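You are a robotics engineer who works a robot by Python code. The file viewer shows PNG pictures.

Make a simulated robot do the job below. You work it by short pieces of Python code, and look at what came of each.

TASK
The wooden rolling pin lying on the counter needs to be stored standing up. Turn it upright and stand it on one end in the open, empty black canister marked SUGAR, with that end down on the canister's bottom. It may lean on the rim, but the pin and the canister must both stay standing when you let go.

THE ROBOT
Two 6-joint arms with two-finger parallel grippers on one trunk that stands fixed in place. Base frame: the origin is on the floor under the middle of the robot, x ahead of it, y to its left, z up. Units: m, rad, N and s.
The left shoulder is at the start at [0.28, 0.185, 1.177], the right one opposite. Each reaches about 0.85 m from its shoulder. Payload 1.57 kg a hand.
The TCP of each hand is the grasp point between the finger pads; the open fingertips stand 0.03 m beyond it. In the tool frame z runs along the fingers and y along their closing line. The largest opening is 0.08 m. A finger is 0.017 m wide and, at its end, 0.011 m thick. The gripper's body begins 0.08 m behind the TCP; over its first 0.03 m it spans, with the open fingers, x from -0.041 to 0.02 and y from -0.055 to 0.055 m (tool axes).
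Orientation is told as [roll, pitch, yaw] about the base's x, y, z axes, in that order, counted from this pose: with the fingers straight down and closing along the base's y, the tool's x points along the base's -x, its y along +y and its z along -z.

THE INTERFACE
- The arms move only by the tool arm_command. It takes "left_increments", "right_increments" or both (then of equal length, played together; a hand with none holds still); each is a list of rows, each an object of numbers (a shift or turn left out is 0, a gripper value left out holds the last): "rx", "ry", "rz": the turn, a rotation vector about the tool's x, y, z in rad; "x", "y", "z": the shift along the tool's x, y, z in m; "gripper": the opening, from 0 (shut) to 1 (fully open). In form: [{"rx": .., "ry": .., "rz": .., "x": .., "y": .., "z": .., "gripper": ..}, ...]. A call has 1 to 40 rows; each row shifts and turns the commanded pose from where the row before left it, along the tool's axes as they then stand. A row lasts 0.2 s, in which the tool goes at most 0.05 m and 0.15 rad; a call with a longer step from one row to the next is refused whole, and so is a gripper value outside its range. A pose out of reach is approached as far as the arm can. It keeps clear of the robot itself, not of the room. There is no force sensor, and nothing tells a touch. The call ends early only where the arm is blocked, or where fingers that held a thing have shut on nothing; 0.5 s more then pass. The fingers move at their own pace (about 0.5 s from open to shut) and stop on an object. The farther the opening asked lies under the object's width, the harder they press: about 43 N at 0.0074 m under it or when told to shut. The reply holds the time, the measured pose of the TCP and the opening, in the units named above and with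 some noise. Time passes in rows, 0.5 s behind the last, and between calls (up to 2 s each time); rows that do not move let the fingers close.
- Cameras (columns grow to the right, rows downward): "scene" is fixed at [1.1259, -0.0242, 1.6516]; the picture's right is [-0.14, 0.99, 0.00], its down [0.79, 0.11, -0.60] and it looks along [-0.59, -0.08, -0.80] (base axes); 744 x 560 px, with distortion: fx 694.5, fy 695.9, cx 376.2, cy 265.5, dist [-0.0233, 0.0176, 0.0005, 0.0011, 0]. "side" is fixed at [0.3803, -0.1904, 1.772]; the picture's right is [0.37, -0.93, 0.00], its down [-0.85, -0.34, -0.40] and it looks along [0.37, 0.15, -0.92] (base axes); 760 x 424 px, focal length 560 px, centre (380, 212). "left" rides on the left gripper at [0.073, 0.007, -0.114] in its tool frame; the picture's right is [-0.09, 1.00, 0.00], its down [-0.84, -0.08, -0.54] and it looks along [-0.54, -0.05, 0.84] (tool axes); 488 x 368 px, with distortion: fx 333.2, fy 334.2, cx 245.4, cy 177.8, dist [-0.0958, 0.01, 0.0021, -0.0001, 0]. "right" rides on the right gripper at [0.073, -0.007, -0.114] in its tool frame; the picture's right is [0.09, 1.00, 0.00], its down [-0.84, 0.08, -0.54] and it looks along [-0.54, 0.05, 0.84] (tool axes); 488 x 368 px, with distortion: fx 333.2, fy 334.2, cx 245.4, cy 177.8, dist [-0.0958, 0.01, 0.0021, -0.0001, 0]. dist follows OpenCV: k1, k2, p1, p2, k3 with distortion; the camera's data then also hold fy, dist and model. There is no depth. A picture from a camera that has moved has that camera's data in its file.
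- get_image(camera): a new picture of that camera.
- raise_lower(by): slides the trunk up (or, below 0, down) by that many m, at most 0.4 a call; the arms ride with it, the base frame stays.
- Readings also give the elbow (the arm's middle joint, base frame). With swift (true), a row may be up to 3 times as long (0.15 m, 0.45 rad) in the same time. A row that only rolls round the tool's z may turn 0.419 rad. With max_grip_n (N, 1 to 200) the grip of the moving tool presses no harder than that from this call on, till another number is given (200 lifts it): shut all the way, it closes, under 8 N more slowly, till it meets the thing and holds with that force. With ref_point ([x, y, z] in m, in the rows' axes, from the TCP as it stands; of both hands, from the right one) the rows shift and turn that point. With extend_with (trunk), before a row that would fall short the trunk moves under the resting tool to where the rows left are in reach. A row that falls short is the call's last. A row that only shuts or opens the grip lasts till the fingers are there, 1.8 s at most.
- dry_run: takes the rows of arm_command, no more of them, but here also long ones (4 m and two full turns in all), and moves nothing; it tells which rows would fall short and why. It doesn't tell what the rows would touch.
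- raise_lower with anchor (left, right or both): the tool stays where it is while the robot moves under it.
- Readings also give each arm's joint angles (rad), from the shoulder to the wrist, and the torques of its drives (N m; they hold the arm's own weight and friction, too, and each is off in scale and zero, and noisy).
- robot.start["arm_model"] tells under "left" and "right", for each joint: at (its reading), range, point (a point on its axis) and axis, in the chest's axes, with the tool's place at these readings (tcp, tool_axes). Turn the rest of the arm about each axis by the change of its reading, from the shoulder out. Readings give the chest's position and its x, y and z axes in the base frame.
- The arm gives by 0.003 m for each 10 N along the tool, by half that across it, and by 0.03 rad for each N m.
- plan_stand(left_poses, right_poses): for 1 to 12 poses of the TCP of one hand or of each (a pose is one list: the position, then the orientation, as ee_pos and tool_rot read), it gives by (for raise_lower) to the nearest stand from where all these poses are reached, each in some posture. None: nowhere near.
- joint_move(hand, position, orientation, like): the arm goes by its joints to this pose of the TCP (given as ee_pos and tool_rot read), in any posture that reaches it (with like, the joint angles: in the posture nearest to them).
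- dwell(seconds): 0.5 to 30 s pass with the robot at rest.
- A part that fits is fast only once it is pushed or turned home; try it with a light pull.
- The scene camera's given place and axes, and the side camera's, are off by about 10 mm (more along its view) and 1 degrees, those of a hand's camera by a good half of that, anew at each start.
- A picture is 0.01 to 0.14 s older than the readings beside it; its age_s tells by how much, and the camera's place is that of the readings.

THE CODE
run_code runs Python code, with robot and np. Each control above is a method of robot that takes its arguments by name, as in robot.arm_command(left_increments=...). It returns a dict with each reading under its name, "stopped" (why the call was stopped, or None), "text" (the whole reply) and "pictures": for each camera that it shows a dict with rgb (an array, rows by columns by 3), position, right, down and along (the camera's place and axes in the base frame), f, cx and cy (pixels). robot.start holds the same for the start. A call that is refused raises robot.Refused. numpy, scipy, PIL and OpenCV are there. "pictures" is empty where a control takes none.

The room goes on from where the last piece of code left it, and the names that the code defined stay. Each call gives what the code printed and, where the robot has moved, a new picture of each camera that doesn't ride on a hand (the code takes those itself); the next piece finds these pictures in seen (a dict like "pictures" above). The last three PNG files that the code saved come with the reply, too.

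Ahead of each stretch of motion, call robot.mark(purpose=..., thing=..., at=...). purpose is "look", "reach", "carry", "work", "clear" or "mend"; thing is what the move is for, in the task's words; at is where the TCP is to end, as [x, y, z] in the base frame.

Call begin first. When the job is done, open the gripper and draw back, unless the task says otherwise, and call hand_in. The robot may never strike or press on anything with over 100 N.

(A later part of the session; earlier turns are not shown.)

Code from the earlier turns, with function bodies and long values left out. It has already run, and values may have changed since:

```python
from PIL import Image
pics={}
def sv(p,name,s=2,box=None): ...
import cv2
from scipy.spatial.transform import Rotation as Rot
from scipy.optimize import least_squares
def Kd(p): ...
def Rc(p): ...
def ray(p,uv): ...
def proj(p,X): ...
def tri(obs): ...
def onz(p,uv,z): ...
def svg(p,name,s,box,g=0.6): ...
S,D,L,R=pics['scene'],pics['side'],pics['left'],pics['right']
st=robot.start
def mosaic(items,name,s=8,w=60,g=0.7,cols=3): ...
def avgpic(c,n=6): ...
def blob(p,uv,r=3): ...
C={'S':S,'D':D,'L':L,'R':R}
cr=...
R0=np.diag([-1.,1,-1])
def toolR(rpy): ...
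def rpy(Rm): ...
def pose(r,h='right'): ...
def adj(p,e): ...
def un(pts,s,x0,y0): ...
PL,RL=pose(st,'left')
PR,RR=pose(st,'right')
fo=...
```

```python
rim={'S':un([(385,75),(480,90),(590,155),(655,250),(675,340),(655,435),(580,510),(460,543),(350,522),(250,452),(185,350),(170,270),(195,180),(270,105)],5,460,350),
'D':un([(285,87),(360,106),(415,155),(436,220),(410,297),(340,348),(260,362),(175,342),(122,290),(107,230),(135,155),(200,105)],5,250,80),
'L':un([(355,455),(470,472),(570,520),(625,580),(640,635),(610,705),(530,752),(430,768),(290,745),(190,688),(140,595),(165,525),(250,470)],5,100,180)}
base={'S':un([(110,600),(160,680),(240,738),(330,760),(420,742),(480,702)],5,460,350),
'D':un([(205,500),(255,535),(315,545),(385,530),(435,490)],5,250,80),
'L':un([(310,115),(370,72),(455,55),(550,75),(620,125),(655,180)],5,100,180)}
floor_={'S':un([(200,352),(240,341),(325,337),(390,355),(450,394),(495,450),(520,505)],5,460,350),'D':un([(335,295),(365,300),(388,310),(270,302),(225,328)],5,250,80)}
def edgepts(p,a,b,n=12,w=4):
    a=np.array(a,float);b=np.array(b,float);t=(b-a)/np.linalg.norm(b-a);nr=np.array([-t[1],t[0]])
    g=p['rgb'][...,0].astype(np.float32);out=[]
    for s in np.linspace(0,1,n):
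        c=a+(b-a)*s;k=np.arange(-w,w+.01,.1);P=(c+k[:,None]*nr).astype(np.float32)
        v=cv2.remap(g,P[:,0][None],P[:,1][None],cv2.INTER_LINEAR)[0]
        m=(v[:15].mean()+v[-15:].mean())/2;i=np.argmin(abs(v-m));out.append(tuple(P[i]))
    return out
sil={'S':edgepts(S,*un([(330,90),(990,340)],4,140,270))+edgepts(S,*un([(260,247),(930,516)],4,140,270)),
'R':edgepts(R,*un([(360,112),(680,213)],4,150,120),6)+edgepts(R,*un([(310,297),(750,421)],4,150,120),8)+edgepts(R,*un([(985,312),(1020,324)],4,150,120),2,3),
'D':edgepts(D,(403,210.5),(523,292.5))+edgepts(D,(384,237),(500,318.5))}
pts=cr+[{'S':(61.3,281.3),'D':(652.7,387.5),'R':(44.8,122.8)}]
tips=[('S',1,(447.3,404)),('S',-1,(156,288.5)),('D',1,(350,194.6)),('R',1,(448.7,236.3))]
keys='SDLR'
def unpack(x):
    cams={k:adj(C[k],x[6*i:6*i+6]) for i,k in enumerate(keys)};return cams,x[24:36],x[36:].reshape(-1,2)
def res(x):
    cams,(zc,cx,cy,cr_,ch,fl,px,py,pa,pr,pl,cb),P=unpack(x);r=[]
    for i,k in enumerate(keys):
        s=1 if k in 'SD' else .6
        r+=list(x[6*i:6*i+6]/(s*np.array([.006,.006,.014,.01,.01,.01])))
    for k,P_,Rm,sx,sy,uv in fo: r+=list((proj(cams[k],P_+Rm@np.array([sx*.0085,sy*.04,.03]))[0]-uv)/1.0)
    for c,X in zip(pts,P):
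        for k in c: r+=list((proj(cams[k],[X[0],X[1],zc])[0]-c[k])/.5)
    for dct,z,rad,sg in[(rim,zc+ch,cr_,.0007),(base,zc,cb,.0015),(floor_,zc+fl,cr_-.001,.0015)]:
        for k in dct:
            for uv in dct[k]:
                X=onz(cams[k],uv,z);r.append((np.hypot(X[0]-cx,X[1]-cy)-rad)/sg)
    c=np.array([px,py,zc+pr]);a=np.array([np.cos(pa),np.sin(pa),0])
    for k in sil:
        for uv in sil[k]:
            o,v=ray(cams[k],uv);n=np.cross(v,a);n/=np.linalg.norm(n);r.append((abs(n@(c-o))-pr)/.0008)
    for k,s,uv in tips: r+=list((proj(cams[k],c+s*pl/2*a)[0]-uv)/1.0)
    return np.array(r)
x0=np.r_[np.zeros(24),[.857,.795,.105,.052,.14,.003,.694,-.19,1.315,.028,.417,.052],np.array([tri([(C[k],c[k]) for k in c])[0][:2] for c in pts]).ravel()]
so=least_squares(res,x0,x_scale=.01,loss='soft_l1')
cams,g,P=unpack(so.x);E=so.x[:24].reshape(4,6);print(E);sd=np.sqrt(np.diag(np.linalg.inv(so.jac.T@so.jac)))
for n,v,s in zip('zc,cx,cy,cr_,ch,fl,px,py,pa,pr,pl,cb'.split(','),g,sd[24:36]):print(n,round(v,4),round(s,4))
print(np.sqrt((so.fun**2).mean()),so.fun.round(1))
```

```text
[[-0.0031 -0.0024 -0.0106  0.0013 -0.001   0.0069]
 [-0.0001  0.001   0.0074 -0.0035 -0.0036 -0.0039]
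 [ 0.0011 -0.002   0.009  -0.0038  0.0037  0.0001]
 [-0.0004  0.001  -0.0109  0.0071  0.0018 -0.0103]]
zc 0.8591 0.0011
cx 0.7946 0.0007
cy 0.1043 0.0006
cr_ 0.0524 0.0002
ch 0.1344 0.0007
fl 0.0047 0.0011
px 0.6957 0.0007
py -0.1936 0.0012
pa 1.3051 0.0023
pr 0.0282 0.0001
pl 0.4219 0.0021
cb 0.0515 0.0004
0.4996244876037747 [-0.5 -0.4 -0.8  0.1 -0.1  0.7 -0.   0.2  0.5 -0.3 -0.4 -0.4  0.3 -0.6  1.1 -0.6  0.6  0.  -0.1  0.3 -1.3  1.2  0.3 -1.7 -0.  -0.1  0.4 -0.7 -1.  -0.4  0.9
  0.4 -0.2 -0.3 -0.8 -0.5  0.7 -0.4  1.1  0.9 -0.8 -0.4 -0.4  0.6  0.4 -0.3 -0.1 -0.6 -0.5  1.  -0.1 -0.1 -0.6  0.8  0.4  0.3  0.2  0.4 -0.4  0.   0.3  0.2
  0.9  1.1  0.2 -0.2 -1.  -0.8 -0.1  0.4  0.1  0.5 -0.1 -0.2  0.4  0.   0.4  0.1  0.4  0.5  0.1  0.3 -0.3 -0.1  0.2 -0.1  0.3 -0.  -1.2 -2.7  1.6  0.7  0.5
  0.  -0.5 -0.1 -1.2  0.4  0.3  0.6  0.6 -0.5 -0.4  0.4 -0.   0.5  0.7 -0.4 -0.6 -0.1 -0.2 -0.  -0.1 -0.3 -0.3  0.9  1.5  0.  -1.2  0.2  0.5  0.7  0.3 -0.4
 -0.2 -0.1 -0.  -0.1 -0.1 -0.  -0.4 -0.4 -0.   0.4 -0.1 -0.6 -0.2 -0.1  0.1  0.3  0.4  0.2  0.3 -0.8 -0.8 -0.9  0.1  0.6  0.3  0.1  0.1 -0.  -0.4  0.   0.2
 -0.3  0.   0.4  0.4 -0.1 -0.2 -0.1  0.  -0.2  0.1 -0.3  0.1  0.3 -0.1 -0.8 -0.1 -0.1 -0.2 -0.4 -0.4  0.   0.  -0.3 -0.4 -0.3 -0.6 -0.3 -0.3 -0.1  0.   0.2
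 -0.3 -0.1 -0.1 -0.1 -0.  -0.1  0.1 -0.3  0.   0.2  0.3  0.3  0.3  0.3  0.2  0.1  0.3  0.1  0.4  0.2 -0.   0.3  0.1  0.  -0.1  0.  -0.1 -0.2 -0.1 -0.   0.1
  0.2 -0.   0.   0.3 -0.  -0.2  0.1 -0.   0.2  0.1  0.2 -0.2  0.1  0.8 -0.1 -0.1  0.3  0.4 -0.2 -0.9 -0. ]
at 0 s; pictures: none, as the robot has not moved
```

```python
zc,cx,cy,cR,ch,fl,px,py,pa,pr,pl,cb=g
am=st['arm_model']['right'];chest=np.array(st['chest position'])
idx=[0,1,3,4,5,6]
def fk(q,allp=False):
    Rm=np.eye(3);t=np.zeros(3);ps=[]
    for j,i in enumerate(idx):
        a=np.array(am['axis'][i]);p=np.array(am['point'][i]);ps.append(chest+Rm@p+t)
        Rj=Rot.from_rotvec(a/np.linalg.norm(a)*(q[j]-am['at'][i])).as_matrix()
        t=t+Rm@(p-Rj@p);Rm=Rm@Rj
    o=(chest+Rm@np.array(am['tcp'])+t,Rm@np.array(am['tool_axes']).T)
    return ps if allp else o
def ik(P,Rm,q0):
    def f(q):
        p,r=fk(q);return np.r_[p-P,.3*Rot.from_matrix(r@Rm.T).as_rotvec()]
    s=least_squares(f,q0);return s.x
def ori(az,beta,cam_up):
    a=np.array([np.cos(az),np.sin(az),0]);Z=np.array([0,0,1.])
    z=-np.cos(beta)*Z+np.sin(beta)*a;u=np.cos(beta)*a+np.sin(beta)*Z
    x=u if cam_up else -u
    return np.c_[x,np.cross(z,x),z]
def ss(t): t=np.clip(t,0,1);return t*t*(3-2*t)
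def bez(Ps,t):
    Ps=[np.array(p,float) for p in Ps]
    while len(Ps)>1: Ps=[a+(b-a)*t for a,b in zip(Ps,Ps[1:])]
    return Ps[0]
a=np.array([np.cos(pa),np.sin(pa),0])
G=np.array([px,py,zc+.038])+.008*a
q0=np.array(st['right_joint angles'])[idx]
for up in (True,False):
  for azf in (75,60):
    print('cam_up',up,azf)
    q=q0.copy();q[5]=1.8 if up else -1.3
    A=np.array([cx,cy,1.245])+.01*a
    for t in np.linspace(0,1,7):
        P_=bez([G,G+[0,0,.25],A-.12*a,A],t);q=ik(P_,ori(pa+(np.radians(azf)-pa)*ss(t),np.radians(82)*ss(t),up),q);print(P_,q.round(2))
    q=ik(np.array([cx,cy,1.08])+.027*a,ori(np.radians(azf),np.radians(80),up),q);print('end',q.round(2),fk(q,True)[2],fk(q,True)[4])
```

```text
cam_up True 75
[ 0.6978 -0.1859  0.8971] [0.   0.83 1.89 0.   0.42 1.84]
[ 0.703  -0.1717  1.0097] [0.02 0.56 1.9  0.17 0.66 1.68]
[ 0.7166 -0.1339  1.0984] [0.06 0.42 1.83 0.48 0.88 1.46]
[ 0.7357 -0.0794  1.1648] [0.09 0.39 1.78 0.86 1.03 1.27]
[ 0.7575 -0.0152  1.2104] [0.04 0.43 1.76 1.25 1.12 1.08]
[0.7789 0.0516 1.2366] [-0.06  0.52  1.73  1.57  1.17  0.93]
[0.7972 0.114  1.245 ] [-0.18  0.6   1.63  1.74  1.14  0.9 ]
end [-0.22  0.94  1.63  1.89  1.17  0.56] [ 0.5596 -0.1243  1.3435] [ 0.7443 -0.0836  1.119 ]
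cam_up True 60
[ 0.6978 -0.1859  0.8971] [0.   0.83 1.89 0.   0.42 1.84]
[ 0.703  -0.1717  1.0097] [0.02 0.56 1.9  0.17 0.66 1.7 ]
[ 0.7166 -0.1339  1.0984] [0.06 0.41 1.85 0.49 0.84 1.52]
[ 0.7357 -0.0794  1.1648] [0.07 0.34 1.86 0.9  0.92 1.33]
[ 0.7575 -0.0152  1.2104] [0.01 0.34 1.92 1.39 0.93 1.07]
[0.7789 0.0516 1.2366] [-0.12  0.4   1.93  1.84  0.96  0.8 ]
[0.7972 0.114  1.245 ] [-0.26  0.48  1.85  2.07  0.93  0.7 ]
end [-0.29  0.85  1.84  2.28  1.09  0.34] [ 0.5399 -0.1072  1.3666] [ 0.6909 -0.0615  1.119 ]
cam_up False 75
[ 0.6978 -0.1859  0.8971] [ 0.    0.83  1.89  0.    0.42 -1.31]
[ 0.703  -0.1717  1.0097] [ 0.02  0.56  1.9   0.17  0.66 -1.46]
[ 0.7166 -0.1339  1.0984] [ 0.06  0.42  1.83  0.48  0.88 -1.68]
[ 0.7357 -0.0794  1.1648] [ 0.09  0.39  1.78  0.86  1.03 -1.88]
[ 0.7575 -0.0152  1.2104] [ 0.04  0.43  1.76  1.25  1.12 -2.06]
[0.7789 0.0516 1.2366] [-0.06  0.52  1.73  1.57  1.17 -2.21]
[0.7972 0.114  1.245 ] [-0.18  0.6   1.63  1.74  1.14 -2.24]
end [-0.22  0.94  1.63  1.89  1.17 -2.58] [ 0.5596 -0.1243  1.3435] [ 0.7444 -0.0836  1.1191]
cam_up False 60
[ 0.6978 -0.1859  0.8971] [ 0.    0.83  1.89  0.    0.42 -1.31]
[ 0.703  -0.1717  1.0097] [ 0.02  0.56  1.9   0.17  0.66 -1.44]
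[ 0.7166 -0.1339  1.0984] [ 0.06  0.41  1.85  0.49  0.84 -1.62]
[ 0.7357 -0.0794  1.1648] [ 0.07  0.34  1.86  0.9   0.92 -1.81]
[ 0.7575 -0.0152  1.2104] [ 0.01  0.34  1.92  1.39  0.93 -2.07]
[0.7789 0.0516 1.2366] [-0.12  0.4   1.93  1.84  0.96 -2.34]
[0.7972 0.114  1.245 ] [-0.26  0.48  1.85  2.07  0.93 -2.45]
end [-0.29  0.85  1.84  2.28  1.09 -2.8 ] [ 0.5399 -0.1073  1.3667] [ 0.6909 -0.0615  1.1191]
at 0 s; pictures: none, as the robot has not moved
```

```python
def trap(t,f=.25):
    t=np.clip(t,0,1);v=1/(1-f)
    return v*t*t/(2*f) if t<f else (1-v*(1-t)**2/(2*f) if t>1-f else v*(t-f/2))
def mkrows(P,Rm,path):
    rows=[]
    for it in path:
        p,r=it[:2];d=Rm.T@(p-P);w=Rot.from_matrix(Rm.T@r).as_rotvec()
        row=dict(zip(['x','y','z','rx','ry','rz'],map(float,np.r_[d,w])))
        if len(it)>2: row['gripper']=float(it[2])
        rows.append(row);P,Rm=p,r
    print('rows',len(rows),'max step',max(np.linalg.norm([r['x'],r['y'],r['z']]) for r in rows).round(4),max(np.linalg.norm([r['rx'],r['ry'],r['rz']]) for r in rows).round(3))
    return rows
def slerp(A,B,t): return A@Rot.from_rotvec(t*Rot.from_matrix(A.T@B).as_rotvec()).as_matrix()
def show(r): print(r['stopped'],{k:r[k] for k in r if k.startswith('right') or k in('clock','chest position')})
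def cam(c):
    return adj(robot.get_image(camera=c)['pictures'][c],E[['scene','side','left','right'].index(c)])
RG=ori(pa,0,True);pre=G+[0,0,.07]
N=17
path=[(bez([PR,PR+(pre-PR)*[.5,.5,0],pre+[0,0,.07],pre],trap(i/N)),slerp(RR,RG,trap(i/N))) for i in range(1,N+1)]
rows=mkrows(PR,RR,path)
d=robot.dry_run(right_increments=rows);print(d['text'])
robot.mark(purpose='reach',thing='wooden rolling pin',at=G.tolist())
r=robot.arm_command(right_increments=rows);show(r);cmd=path[-1];r_pre=r
print(pre,rpy(RG))
prof=[(-.211,.0082),(-.2,.0135),(-.16,.0135),(-.131,.0095),(-.131,.026),(-.128,pr)];prof=prof+[(-s,q) for s,q in prof[::-1]]
def overlay(p,c,ax,name,s=2,box=None,can=False,g=.7):
    im=cv2.resize((255*(p['rgb']/255.)**g).astype(np.uint8),None,fx=s,fy=s,interpolation=cv2.INTER_CUBIC)
    def pl_(X,col): cv2.polylines(im,[(((proj(p,X)+.5)*s-.5)*16).round().astype(np.int32)],False,col,1,cv2.LINE_AA,4)
    if c is not None:
        w=p['position']-c;w=w-(w@ax)*ax;dd=np.linalg.norm(w);w/=dd;n=np.cross(ax,w)
        sv_=np.unique(np.r_[np.linspace(-.211,.211,60),[q[0] for q in prof],-.1311,.1311]);rv=np.interp(sv_,[q[0] for q in prof],[q[1] for q in prof])
        for sg in(-1,1):
            X=np.array([c+s_*ax+r_*(r_/dd*w+sg*np.sqrt(1-(r_/dd)**2)*n) for s_,r_ in zip(sv_,rv)])
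            Y=(X-p['position'])@Rc(p).T;ok=(Y[:,2]>.02)&(np.hypot(Y[:,0],Y[:,1])<1.1*Y[:,2])
            if ok.sum()>1: pl_(X[ok],(0,255,0))
    if can:
        t=np.linspace(0,2*np.pi,60);pl_(np.c_[cx+cR*np.cos(t),cy+cR*np.sin(t),0*t+zc+ch],(255,0,0))
    im=Image.fromarray(im)
    if box: im=im.crop([b*s for b in box])
    im.save(name)
pc=np.array([px,py,zc+pr])
R2=cam('right');overlay(R2,pc,a,'a.png',2.5)
```

```text
rows 17 max step 0.0242 0.144
every row is in reach
None {'clock': 3.9, 'right_ee_pos': [0.6982, -0.1843, 0.967], 'right_tool_rot': [0.0, -0.002, -1.838], 'right_opening': 0.0799, 'right_joint angles': [-0.003, 0.656, 0.0, 1.902, -0.007, 0.583, 1.847], 'right_joint torques': [-0.33, -14.45, 0.02, -3.58, 0.1, -0.11, 0.09], 'right_elbow': [0.5073, -0.1841, 1.4172], "right joints allow a turn about the tool's z of": [1.047, -4.712], 'chest position': [0.2805, -0.0007, 1.1775]}
[ 0.6978 -0.1859  0.9671] [ 0.      0.     -1.8364]
at 4 s; pictures: scene, side, a.png
```

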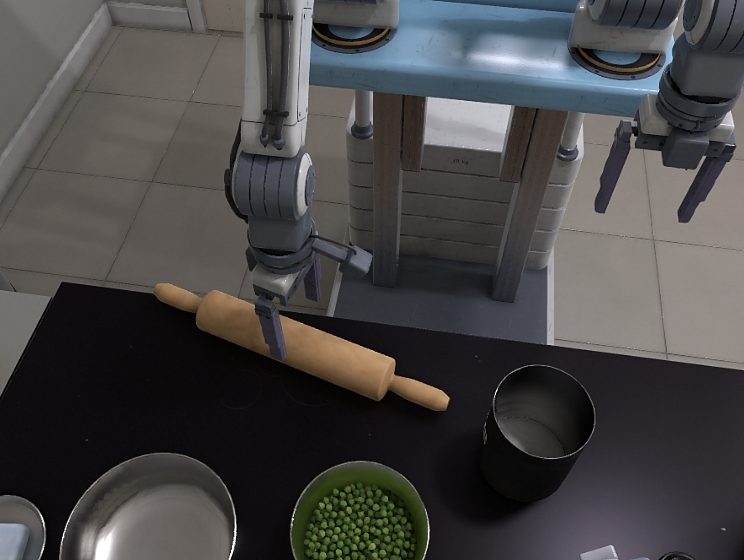

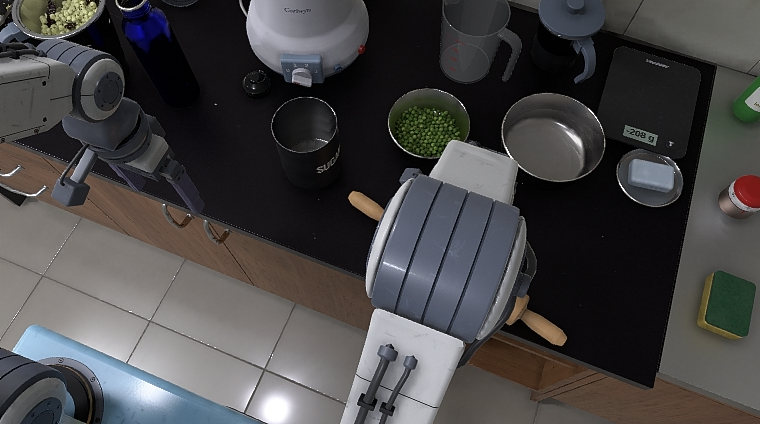

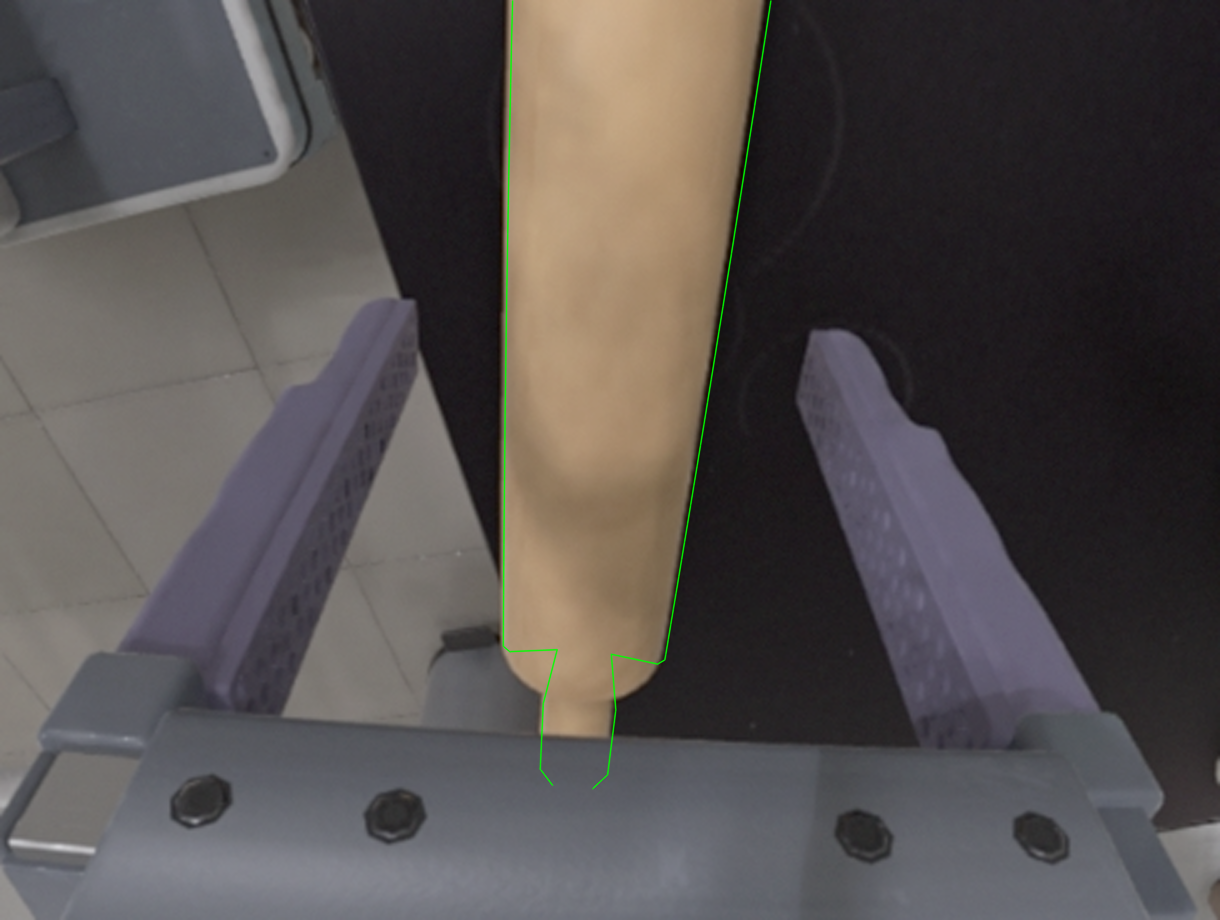

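```python
G2=G-.0008*RG[:,1]
path=[(pre+(G2-pre)*ss(i/5),RG) for i in range(1,6)]+[(G2,RG),(G2,RG,0.0)]
rows=mkrows(*cmd[:2],path)
rows[-1]={'gripper':0.0}
r=robot.arm_command(right_increments=rows);show(r);cmd=path[-1];r_gr=r
R3=cam('right');overlay(R3,pc,a,'a.png',2)
overlay(cam('scene'),pc,a,'b.png',4,(140,250,470,430))
```

```text
rows 7 max step 0.0207 0.0
None {'clock': 6.3, 'right_ee_pos': [0.6976, -0.1851, 0.8954], 'right_tool_rot': [0.001, -0.002, -1.837], 'right_opening': 0.0549, 'right_joint angles': [-0.003, 0.829, 0.0, 1.897, -0.009, 0.415, 1.847], 'right_joint torques': [0.02, -14.31, 0.03, -2.07, 0.23, 0.36, -0.04], 'right_elbow': [0.545, -0.183, 1.3737], "right joints allow a turn about the tool's z of": [1.047, -4.712], 'chest position': [0.2805, -0.0006, 1.1776]}
at 6 s; pictures: scene, side, a.png, b.png
```

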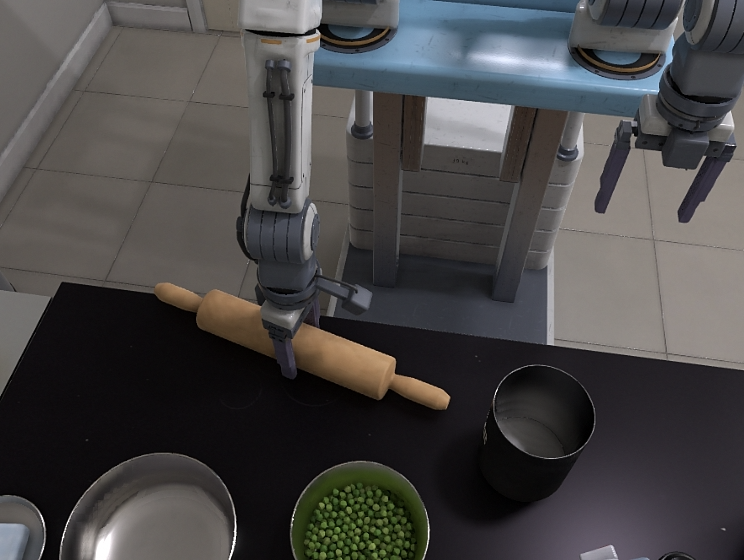

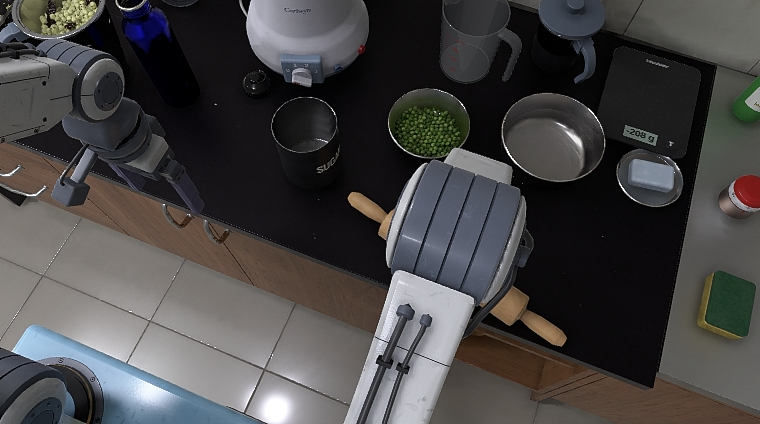

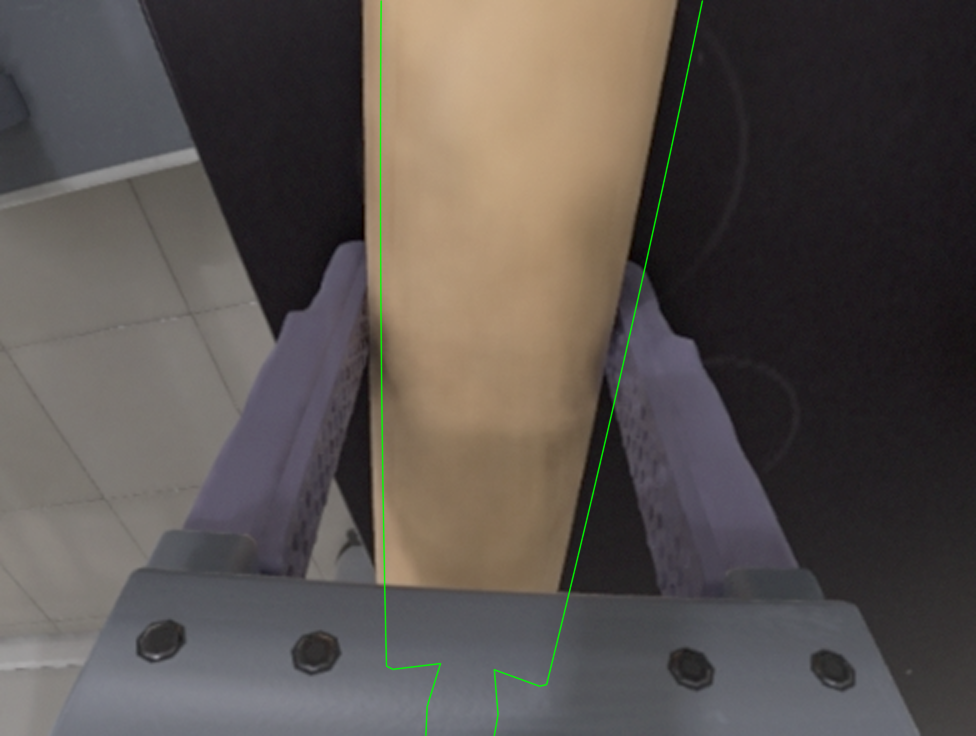

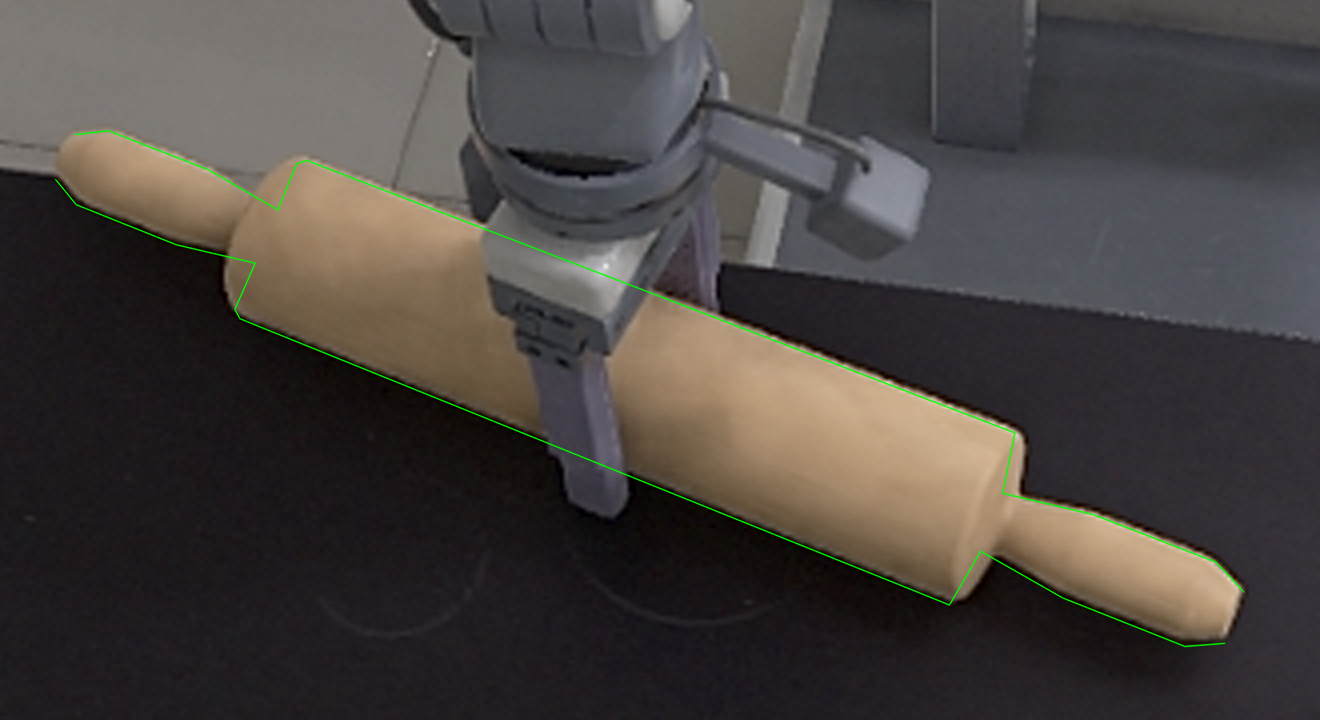

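```python
Pg,Rg=pose(r_gr)
c_t=Rg.T@(pc-Pg);c_t[1]=0;print(c_t)
ax_t=np.array([1.,0,0]);tip_t=c_t-pl/2*ax_t
azf=np.radians(68);bf=np.radians(80)
RF=ori(azf,bf,True);uf=np.array([np.cos(azf),np.sin(azf),0])
A=np.array([cx,cy,zc+ch+.03])-.002*uf-RF@tip_t
N=22;path=[]
for i in range(1,N+1):
    t=trap(i/N,.3)*.5+.5*ss(i/N)**1.3
    s=ss((t-.04)/.96)
    path.append((bez([G2,G2+[0,0,.2],A-.11*a+[0,0,.025],A],t),ori(pa+(azf-pa)*s,bf*s,True)))
rows=mkrows(*cmd[:2],path)
sv_=np.linspace(-.211,.211,80);rv=np.interp(sv_,[q[0] for q in prof],[q[1] for q in prof])
peas=tri([(cams['S'],(360,531)),(cams['D'],(429,123))])[0];print('peas rim',peas)
def dcyl(X,c,rad,top): return np.hypot(np.clip(np.hypot(X[:,0]-c[0],X[:,1]-c[1])-rad,0,None),np.clip(X[:,2]-top,0,None))
for P_,R_ in path:
    X=P_+(c_t+sv_[:,None]*ax_t)@R_.T
    print(P_,X[0],X[-1],'counter %.3f can %.3f peas %.3f lefthand %.3f'%((X[:,2]-rv).min()-zc,(dcyl(X,(cx,cy),cR,zc+ch)-rv).min(),(dcyl(X,peas,.075,peas[2])-rv).min(),(dcyl(X,PL,.07,1.5)-rv).min()))
print(robot.dry_run(right_increments=rows)['text'])
print('appliance knob',tri([(cams['D'],(302,79)),(cams['L'],(253,315))]), onz(cams['D'],(307,27),.92))
```

```text
[-0.0087  0.      0.0081]
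rows 22 max step 0.0394 0.152
peas rim [ 0.922  -0.0711  0.9125]
[ 0.697  -0.1857  0.899 ] [ 0.6394 -0.3976  0.8909] [0.7501 0.0096 0.8909] counter 0.004 can 0.044 peas 0.091 lefthand 0.176
[ 0.6971 -0.1856  0.9053] [ 0.6394 -0.3975  0.8972] [0.7502 0.0097 0.8972] counter 0.010 can 0.044 peas 0.091 lefthand 0.176
[ 0.6973 -0.185   0.9165] [ 0.6396 -0.397   0.9084] [0.7504 0.0102 0.9084] counter 0.021 can 0.043 peas 0.091 lefthand 0.176
[ 0.6979 -0.1834  0.9329] [ 0.6402 -0.3954  0.9244] [0.751  0.0118 0.9252] counter 0.037 can 0.042 peas 0.091 lefthand 0.175
[ 0.6992 -0.18    0.9544] [ 0.6413 -0.3918  0.9432] [0.7525 0.0153 0.9492] counter 0.057 can 0.038 peas 0.094 lefthand 0.174
[ 0.7015 -0.1736  0.9807] [ 0.6432 -0.3848  0.9628] [0.7554 0.0215 0.9818] counter 0.079 can 0.031 peas 0.104 lefthand 0.171
[ 0.7053 -0.1634  1.011 ] [ 0.6464 -0.373   0.9808] [0.7601 0.0312 1.0234] counter 0.102 can 0.033 peas 0.123 lefthand 0.168
[ 0.7106 -0.1493  1.0426] [ 0.651  -0.3554  0.9948] [0.7662 0.0433 1.0713] counter 0.123 can 0.067 peas 0.150 lefthand 0.164
[ 0.7171 -0.1314  1.0743] [ 0.6575 -0.3311  1.0043] [0.7733 0.0567 1.1238] counter 0.135 can 0.106 peas 0.176 lefthand 0.161
[ 0.7249 -0.11    1.1053] [ 0.6663 -0.2992  1.0098] [0.7808 0.0701 1.1789] counter 0.142 can 0.135 peas 0.194 lefthand 0.159
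[ 0.7338 -0.0855  1.1347] [ 0.6776 -0.2594  1.0125] [0.788  0.0823 1.2341] counter 0.145 can 0.161 peas 0.198 lefthand 0.158
[ 0.7434 -0.0586  1.1619] [ 0.6915 -0.2125  1.0137] [0.7944 0.0926 1.2865] counter 0.146 can 0.169 peas 0.188 lefthand 0.158
[ 0.7534 -0.03    1.1859] [ 0.7076 -0.1605  1.015 ] [0.7996 0.1011 1.3331] counter 0.148 can 0.157 peas 0.175 lefthand 0.154
[ 0.7636 -0.0008  1.2062] [ 0.725  -0.1063  1.0172] [0.8035 0.1086 1.3719] counter 0.150 can 0.128 peas 0.154 lefthand 0.150
[0.7733 0.0281 1.2223] [ 0.7426 -0.0532  1.0204] [0.8066 0.1161 1.4016] counter 0.153 can 0.101 peas 0.143 lefthand 0.147
[0.7823 0.0553 1.2337] [ 0.7588 -0.0052  1.0237] [0.8093 0.1247 1.422 ] counter 0.156 can 0.058 peas 0.142 lefthand 0.144
[0.7898 0.0786 1.2403] [0.7718 0.0332 1.026 ] [0.8119 0.1344 1.4337] counter 0.159 can 0.031 peas 0.148 lefthand 0.143
[0.7957 0.0976 1.2432] [0.7813 0.0618 1.0268] [0.8145 0.1446 1.4392] counter 0.159 can 0.025 peas 0.156 lefthand 0.141
[0.8    0.1121 1.2436] [0.7876 0.0815 1.0263] [0.8171 0.1545 1.4409] counter 0.159 can 0.025 peas 0.163 lefthand 0.140
[0.8029 0.1223 1.2427] [0.7914 0.0938 1.0251] [0.8193 0.1628 1.4404] counter 0.158 can 0.023 peas 0.168 lefthand 0.139
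[0.8046 0.1284 1.2417] [0.7933 0.1004 1.0239] [0.8208 0.1684 1.4395] counter 0.157 can 0.022 peas 0.170 lefthand 0.138
[0.8052 0.1305 1.2412] [0.7939 0.1025 1.0235] [0.8213 0.1704 1.439 ] counter 0.156 can 0.022 peas 0.171 lefthand 0.138
every row is in reach
appliance knob (array([0.9185, 0.1745, 0.9237]), [0.0002, 0.0002]) [1.0348 0.218  0.92  ]
at 6 s; pictures: scene, side
```

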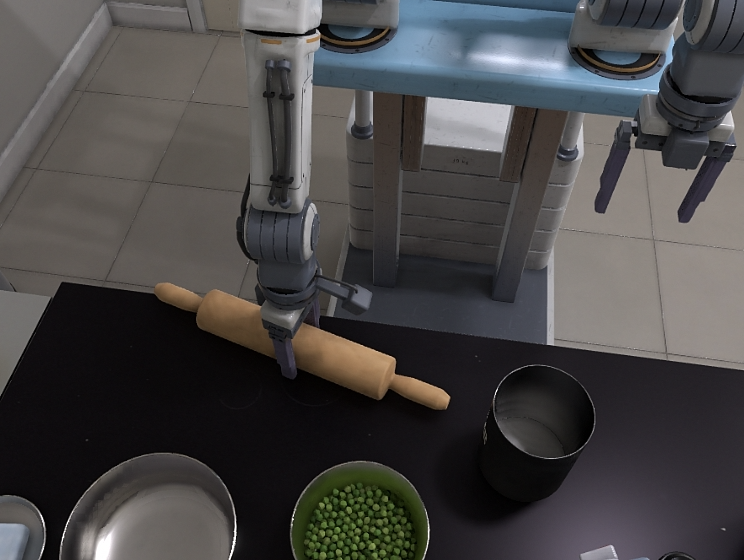

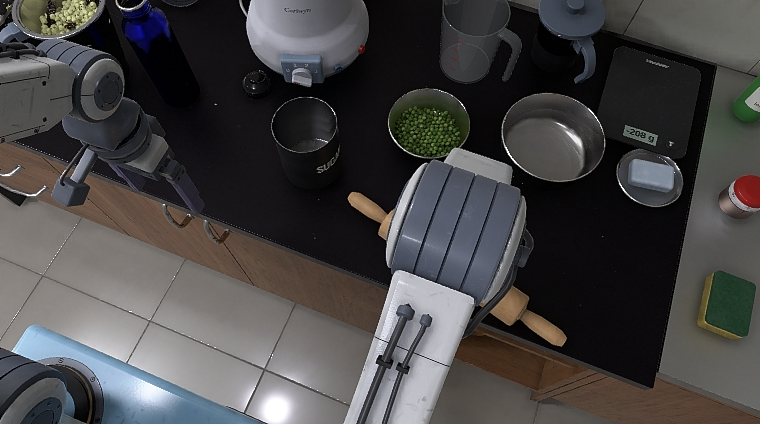

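```python
A=np.array([cx,cy,zc+ch+.04])-.002*uf-RF@tip_t
N=25;path=[]
for i in range(1,N+1):
    t=trap(i/N,.3)*.5+.5*ss(i/N)**1.3
    s=ss((t-.04)/.96)
    path.append((bez([G2,G2+[0,0,.22],A-.11*a+[0,0,.025],A],t),ori(pa+(azf-pa)*s,bf*s,True)))
rows=mkrows(*cmd[:2],path)
F=np.array([cx,cy,zc+.004])-.002*uf-RF@tip_t
robot.mark(purpose='carry',thing='wooden rolling pin',at=F.tolist())
r=robot.arm_command(right_increments=rows);show(r);cmd=path[-1];r_ab=r
Pn,Rn=pose(r);print(A,Pn,Rot.from_matrix(Rn@RF.T).as_rotvec())
R4,S4,D4,L4=cam('right'),cam('scene'),cam('side'),cam('left')
overlay(R4,Pn+Rn@c_t,Rn@ax_t,'a.png',2,can=True)
overlay(S4,Pn+Rn@c_t,Rn@ax_t,'b.png',4,(460,220,744,470),can=True)
overlay(L4,Pn+Rn@c_t,Rn@ax_t,'c.png',5,(100,240,260,368),can=True)
```

```text
rows 25 max step 0.0349 0.134
None {'clock': 11.7, 'right_ee_pos': [0.806, 0.1314, 1.2493], 'right_tool_rot': [-0.004, 1.396, -1.955], 'right_opening': 0.0549, 'right_joint angles': [-0.244, 0.555, 0.0, 1.667, 1.827, 0.972, 0.897], 'right_joint torques': [-0.95, -17.36, 0.22, -7.72, 1.67, 1.3, 0.03], 'right_elbow': [0.4769, -0.1349, 1.4393], "right joints allow a turn about the tool's z of": [2.094, -3.84], 'chest position': [0.2807, -0.0006, 1.1775]}
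[0.8052 0.1305 1.2512] [0.806  0.1314 1.2493] [0.     0.0007 0.0037]
at 12 s; pictures: scene, side, a.png, b.png, c.png
```

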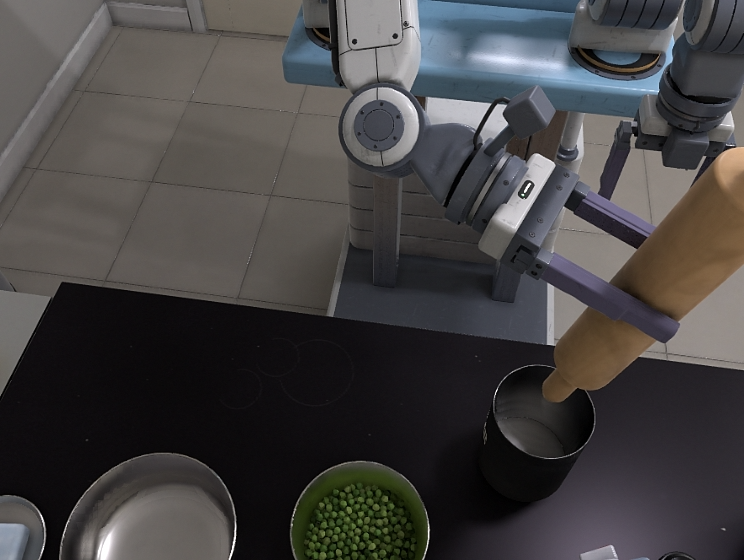

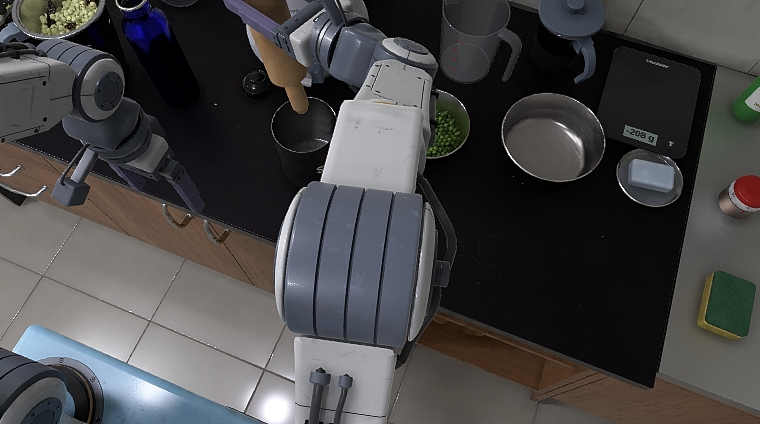

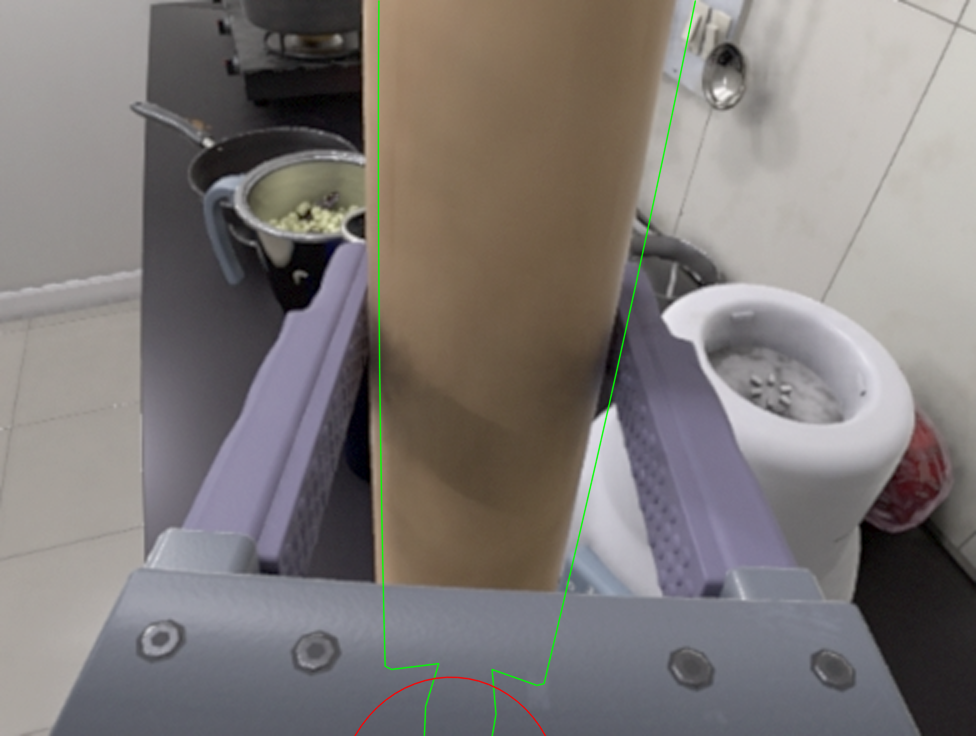

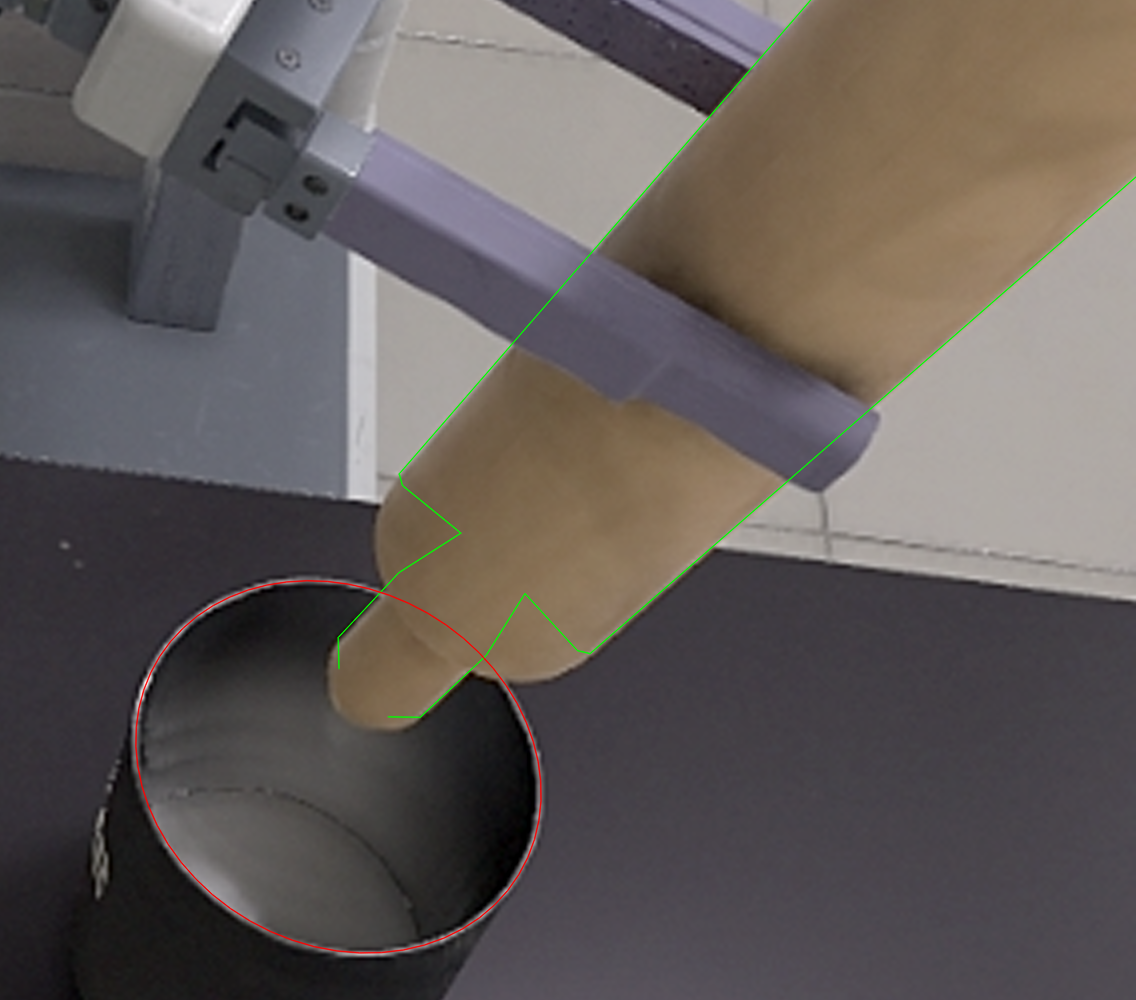

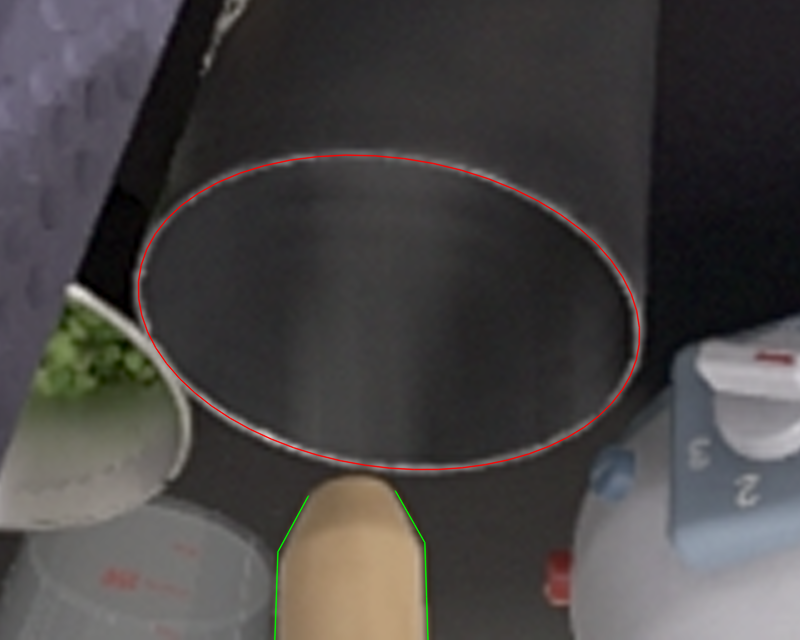

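```python
off=np.array([.0007,.0009,-.0015])
RF2=ori(azf,np.radians(79.8),True)
F=np.array([cx,cy,zc+.008])-.002*uf-RF2@tip_t-off
N=12
path=[(A+(F-A)*(1-(1-ss(i/N))**1.25),slerp(RF,RF2,ss(i/N))) for i in range(1,N+1)]
rows=mkrows(*cmd[:2],path)
r=robot.arm_command(right_increments=rows);show(r);cmd=path[-1]
def state(n=6):
    rs=[robot.get_image(camera='right') for _ in range(n)]
    if 'right_ee_pos' not in rs[0]: rs=[r]
    P=np.mean([q['right_ee_pos'] for q in rs],0);Rm=Rot.from_matrix([toolR(q['right_tool_rot']) for q in rs]).mean().as_matrix()
    T=np.array([q['right_joint torques'] for q in rs]);print(len(rs),'torque',T.mean(0),T.std(0))
    print('err',P-cmd[0],'tip rel',P+Rm@tip_t-[cx,cy,zc],'axis',Rm@ax_t);return P,Rm
Pn,Rn=state()
def look():
    global R4,S4,D4,L4
    R4,S4,D4,L4=cam('right'),cam('scene'),cam('side'),cam('left')
    overlay(D4,Pn+Rn@c_t,Rn@ax_t,'a.png',5,(220,40,380,200),can=True)
    overlay(S4,Pn+Rn@c_t,Rn@ax_t,'b.png',5,(460,320,660,520),can=True)
    overlay(L4,Pn+Rn@c_t,Rn@ax_t,'c.png',5,(100,180,260,368),can=True)
look()
```

```text
rows 12 max step 0.0221 0.0
None {'clock': 14.7, 'right_ee_pos': [0.8049, 0.1309, 1.0837], 'right_tool_rot': [-0.005, 1.396, -1.955], 'right_opening': 0.0549, 'right_joint angles': [-0.244, 0.887, 0.0, 1.721, 2.04, 1.11, 0.48], 'right_joint torques': [-0.35, -19.14, 0.04, -6.14, 1.01, 2.06, 0.06], 'right_elbow': [0.5464, -0.1228, 1.3574], "right joints allow a turn about the tool's z of": [2.443, -3.491], 'chest position': [0.2807, -0.0007, 1.1775]}
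1 torque [ -0.35 -19.14   0.04  -6.14   1.01   2.06   0.06] [0. 0. 0. 0. 0. 0. 0.]
err [ 0.0002  0.0006 -0.0025] tip rel [-0.0011 -0.0014  0.0069] axis [0.0652 0.1612 0.9848]
at 15 s; pictures: scene, side, a.png, b.png, c.png
```

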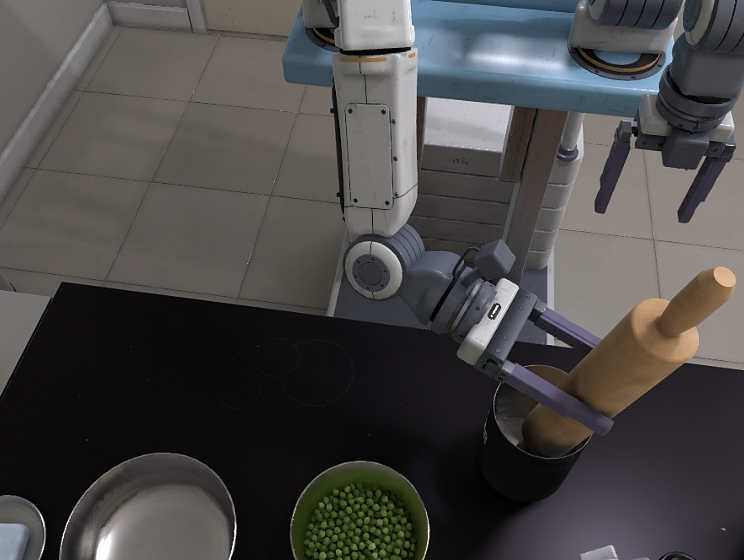

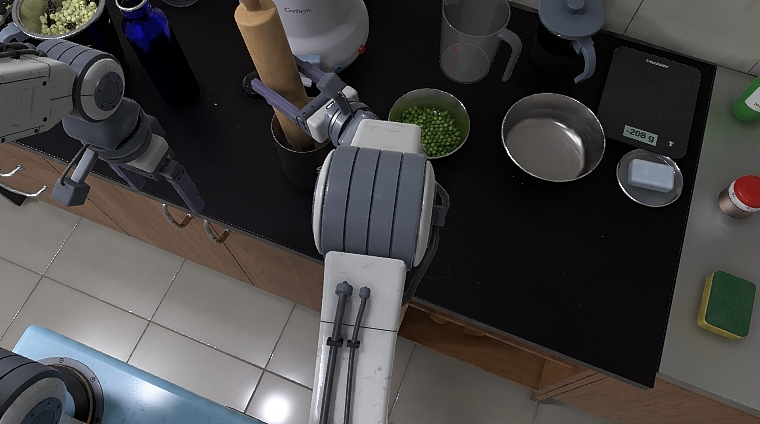

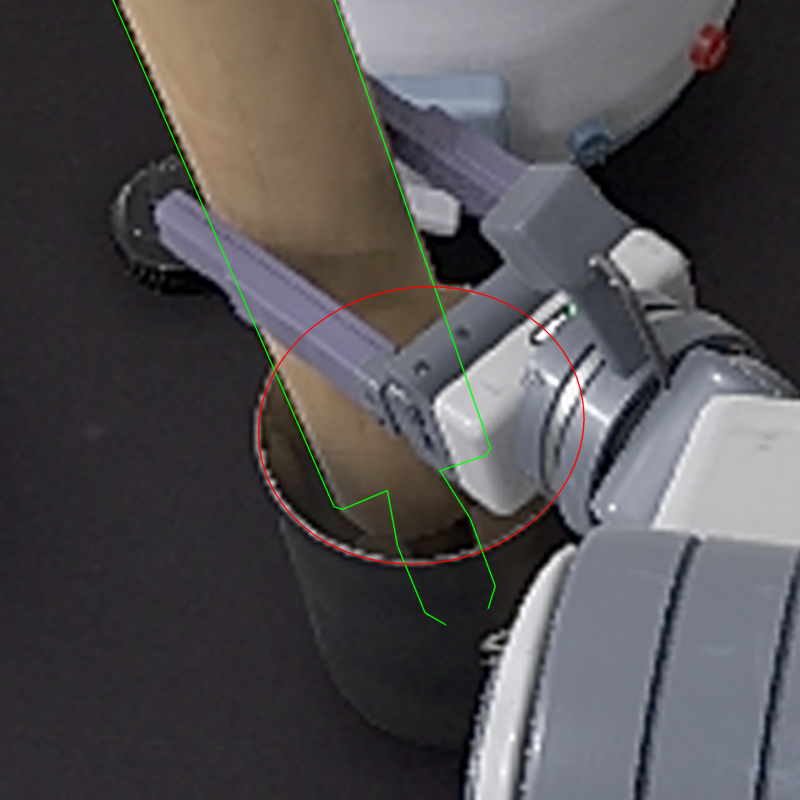

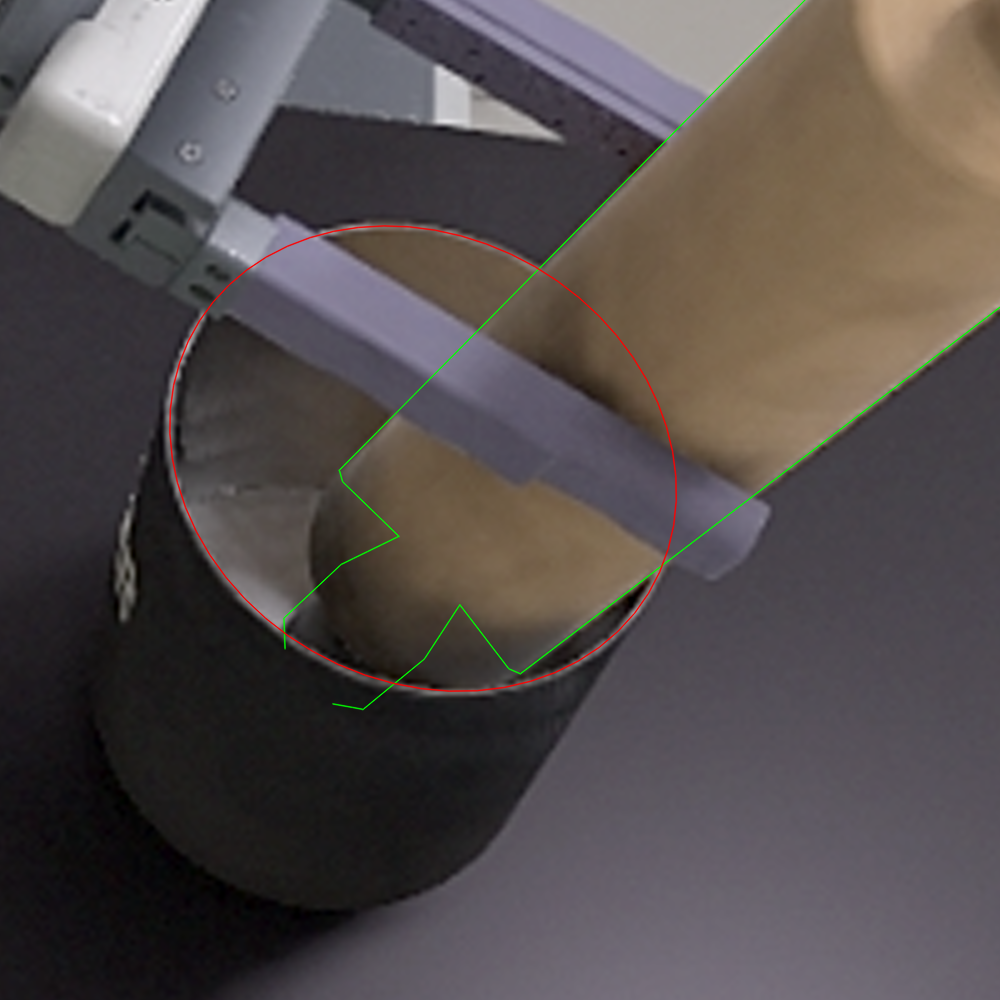

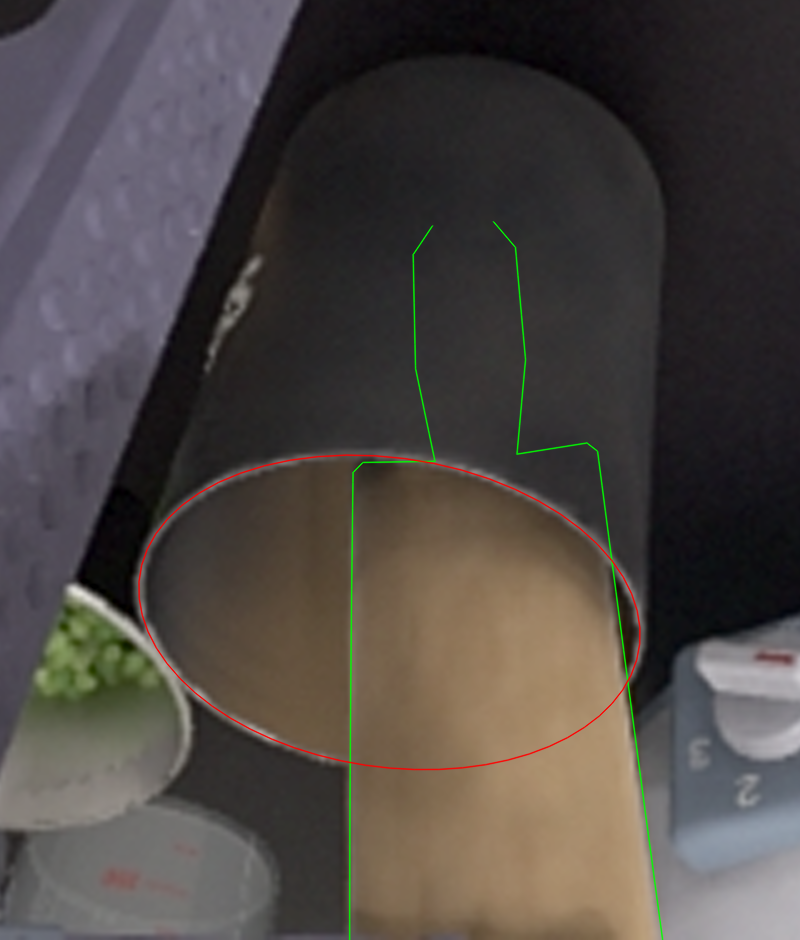

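```python
T0=np.array(r['right_joint torques'])
for k in range(3):
    path=[(cmd[0]+[0,0,-.0025],cmd[1])]
    r=robot.arm_command(right_increments=mkrows(*cmd[:2],path));cmd=path[-1]
    Pn,Rn=state(1);dT=np.array(r['right_joint torques'])-T0;print(dT)
    if dT[1]>1.5 or r['stopped']: break
look()
```

```text
rows 1 max step 0.0025 0.0
1 torque [ -0.66 -19.07   0.15  -5.86   1.     1.96   0.05] [0. 0. 0. 0. 0. 0. 0.]
err [ 0.0005  0.0007 -0.    ] tip rel [-0.0008 -0.0013  0.0069] axis [0.0652 0.1612 0.9848]
[-0.31  0.07  0.11  0.28 -0.01 -0.1  -0.01]
rows 1 max step 0.0025 0.0
1 torque [ -0.82 -17.89   0.19  -5.     0.88   1.68   0.06] [0. 0. 0. 0. 0. 0. 0.]
err [0.0001 0.0009 0.0013] tip rel [-0.0011 -0.0016  0.0057] axis [0.0651 0.1634 0.9844]
[-0.47  1.25  0.15  1.14 -0.13 -0.38  0.  ]
rows 1 max step 0.0025 0.0
1 torque [ -1.49 -14.62   0.16  -4.03   0.42   0.59   0.03] [0. 0. 0. 0. 0. 0. 0.]
err [0.0001 0.0012 0.0038] tip rel [-0.001  -0.0016  0.0058] axis [0.0645 0.1647 0.9842]
[-1.14  4.52  0.12  2.11 -0.59 -1.47 -0.03]
at 16 s; pictures: scene, side, a.png, b.png, c.png
```

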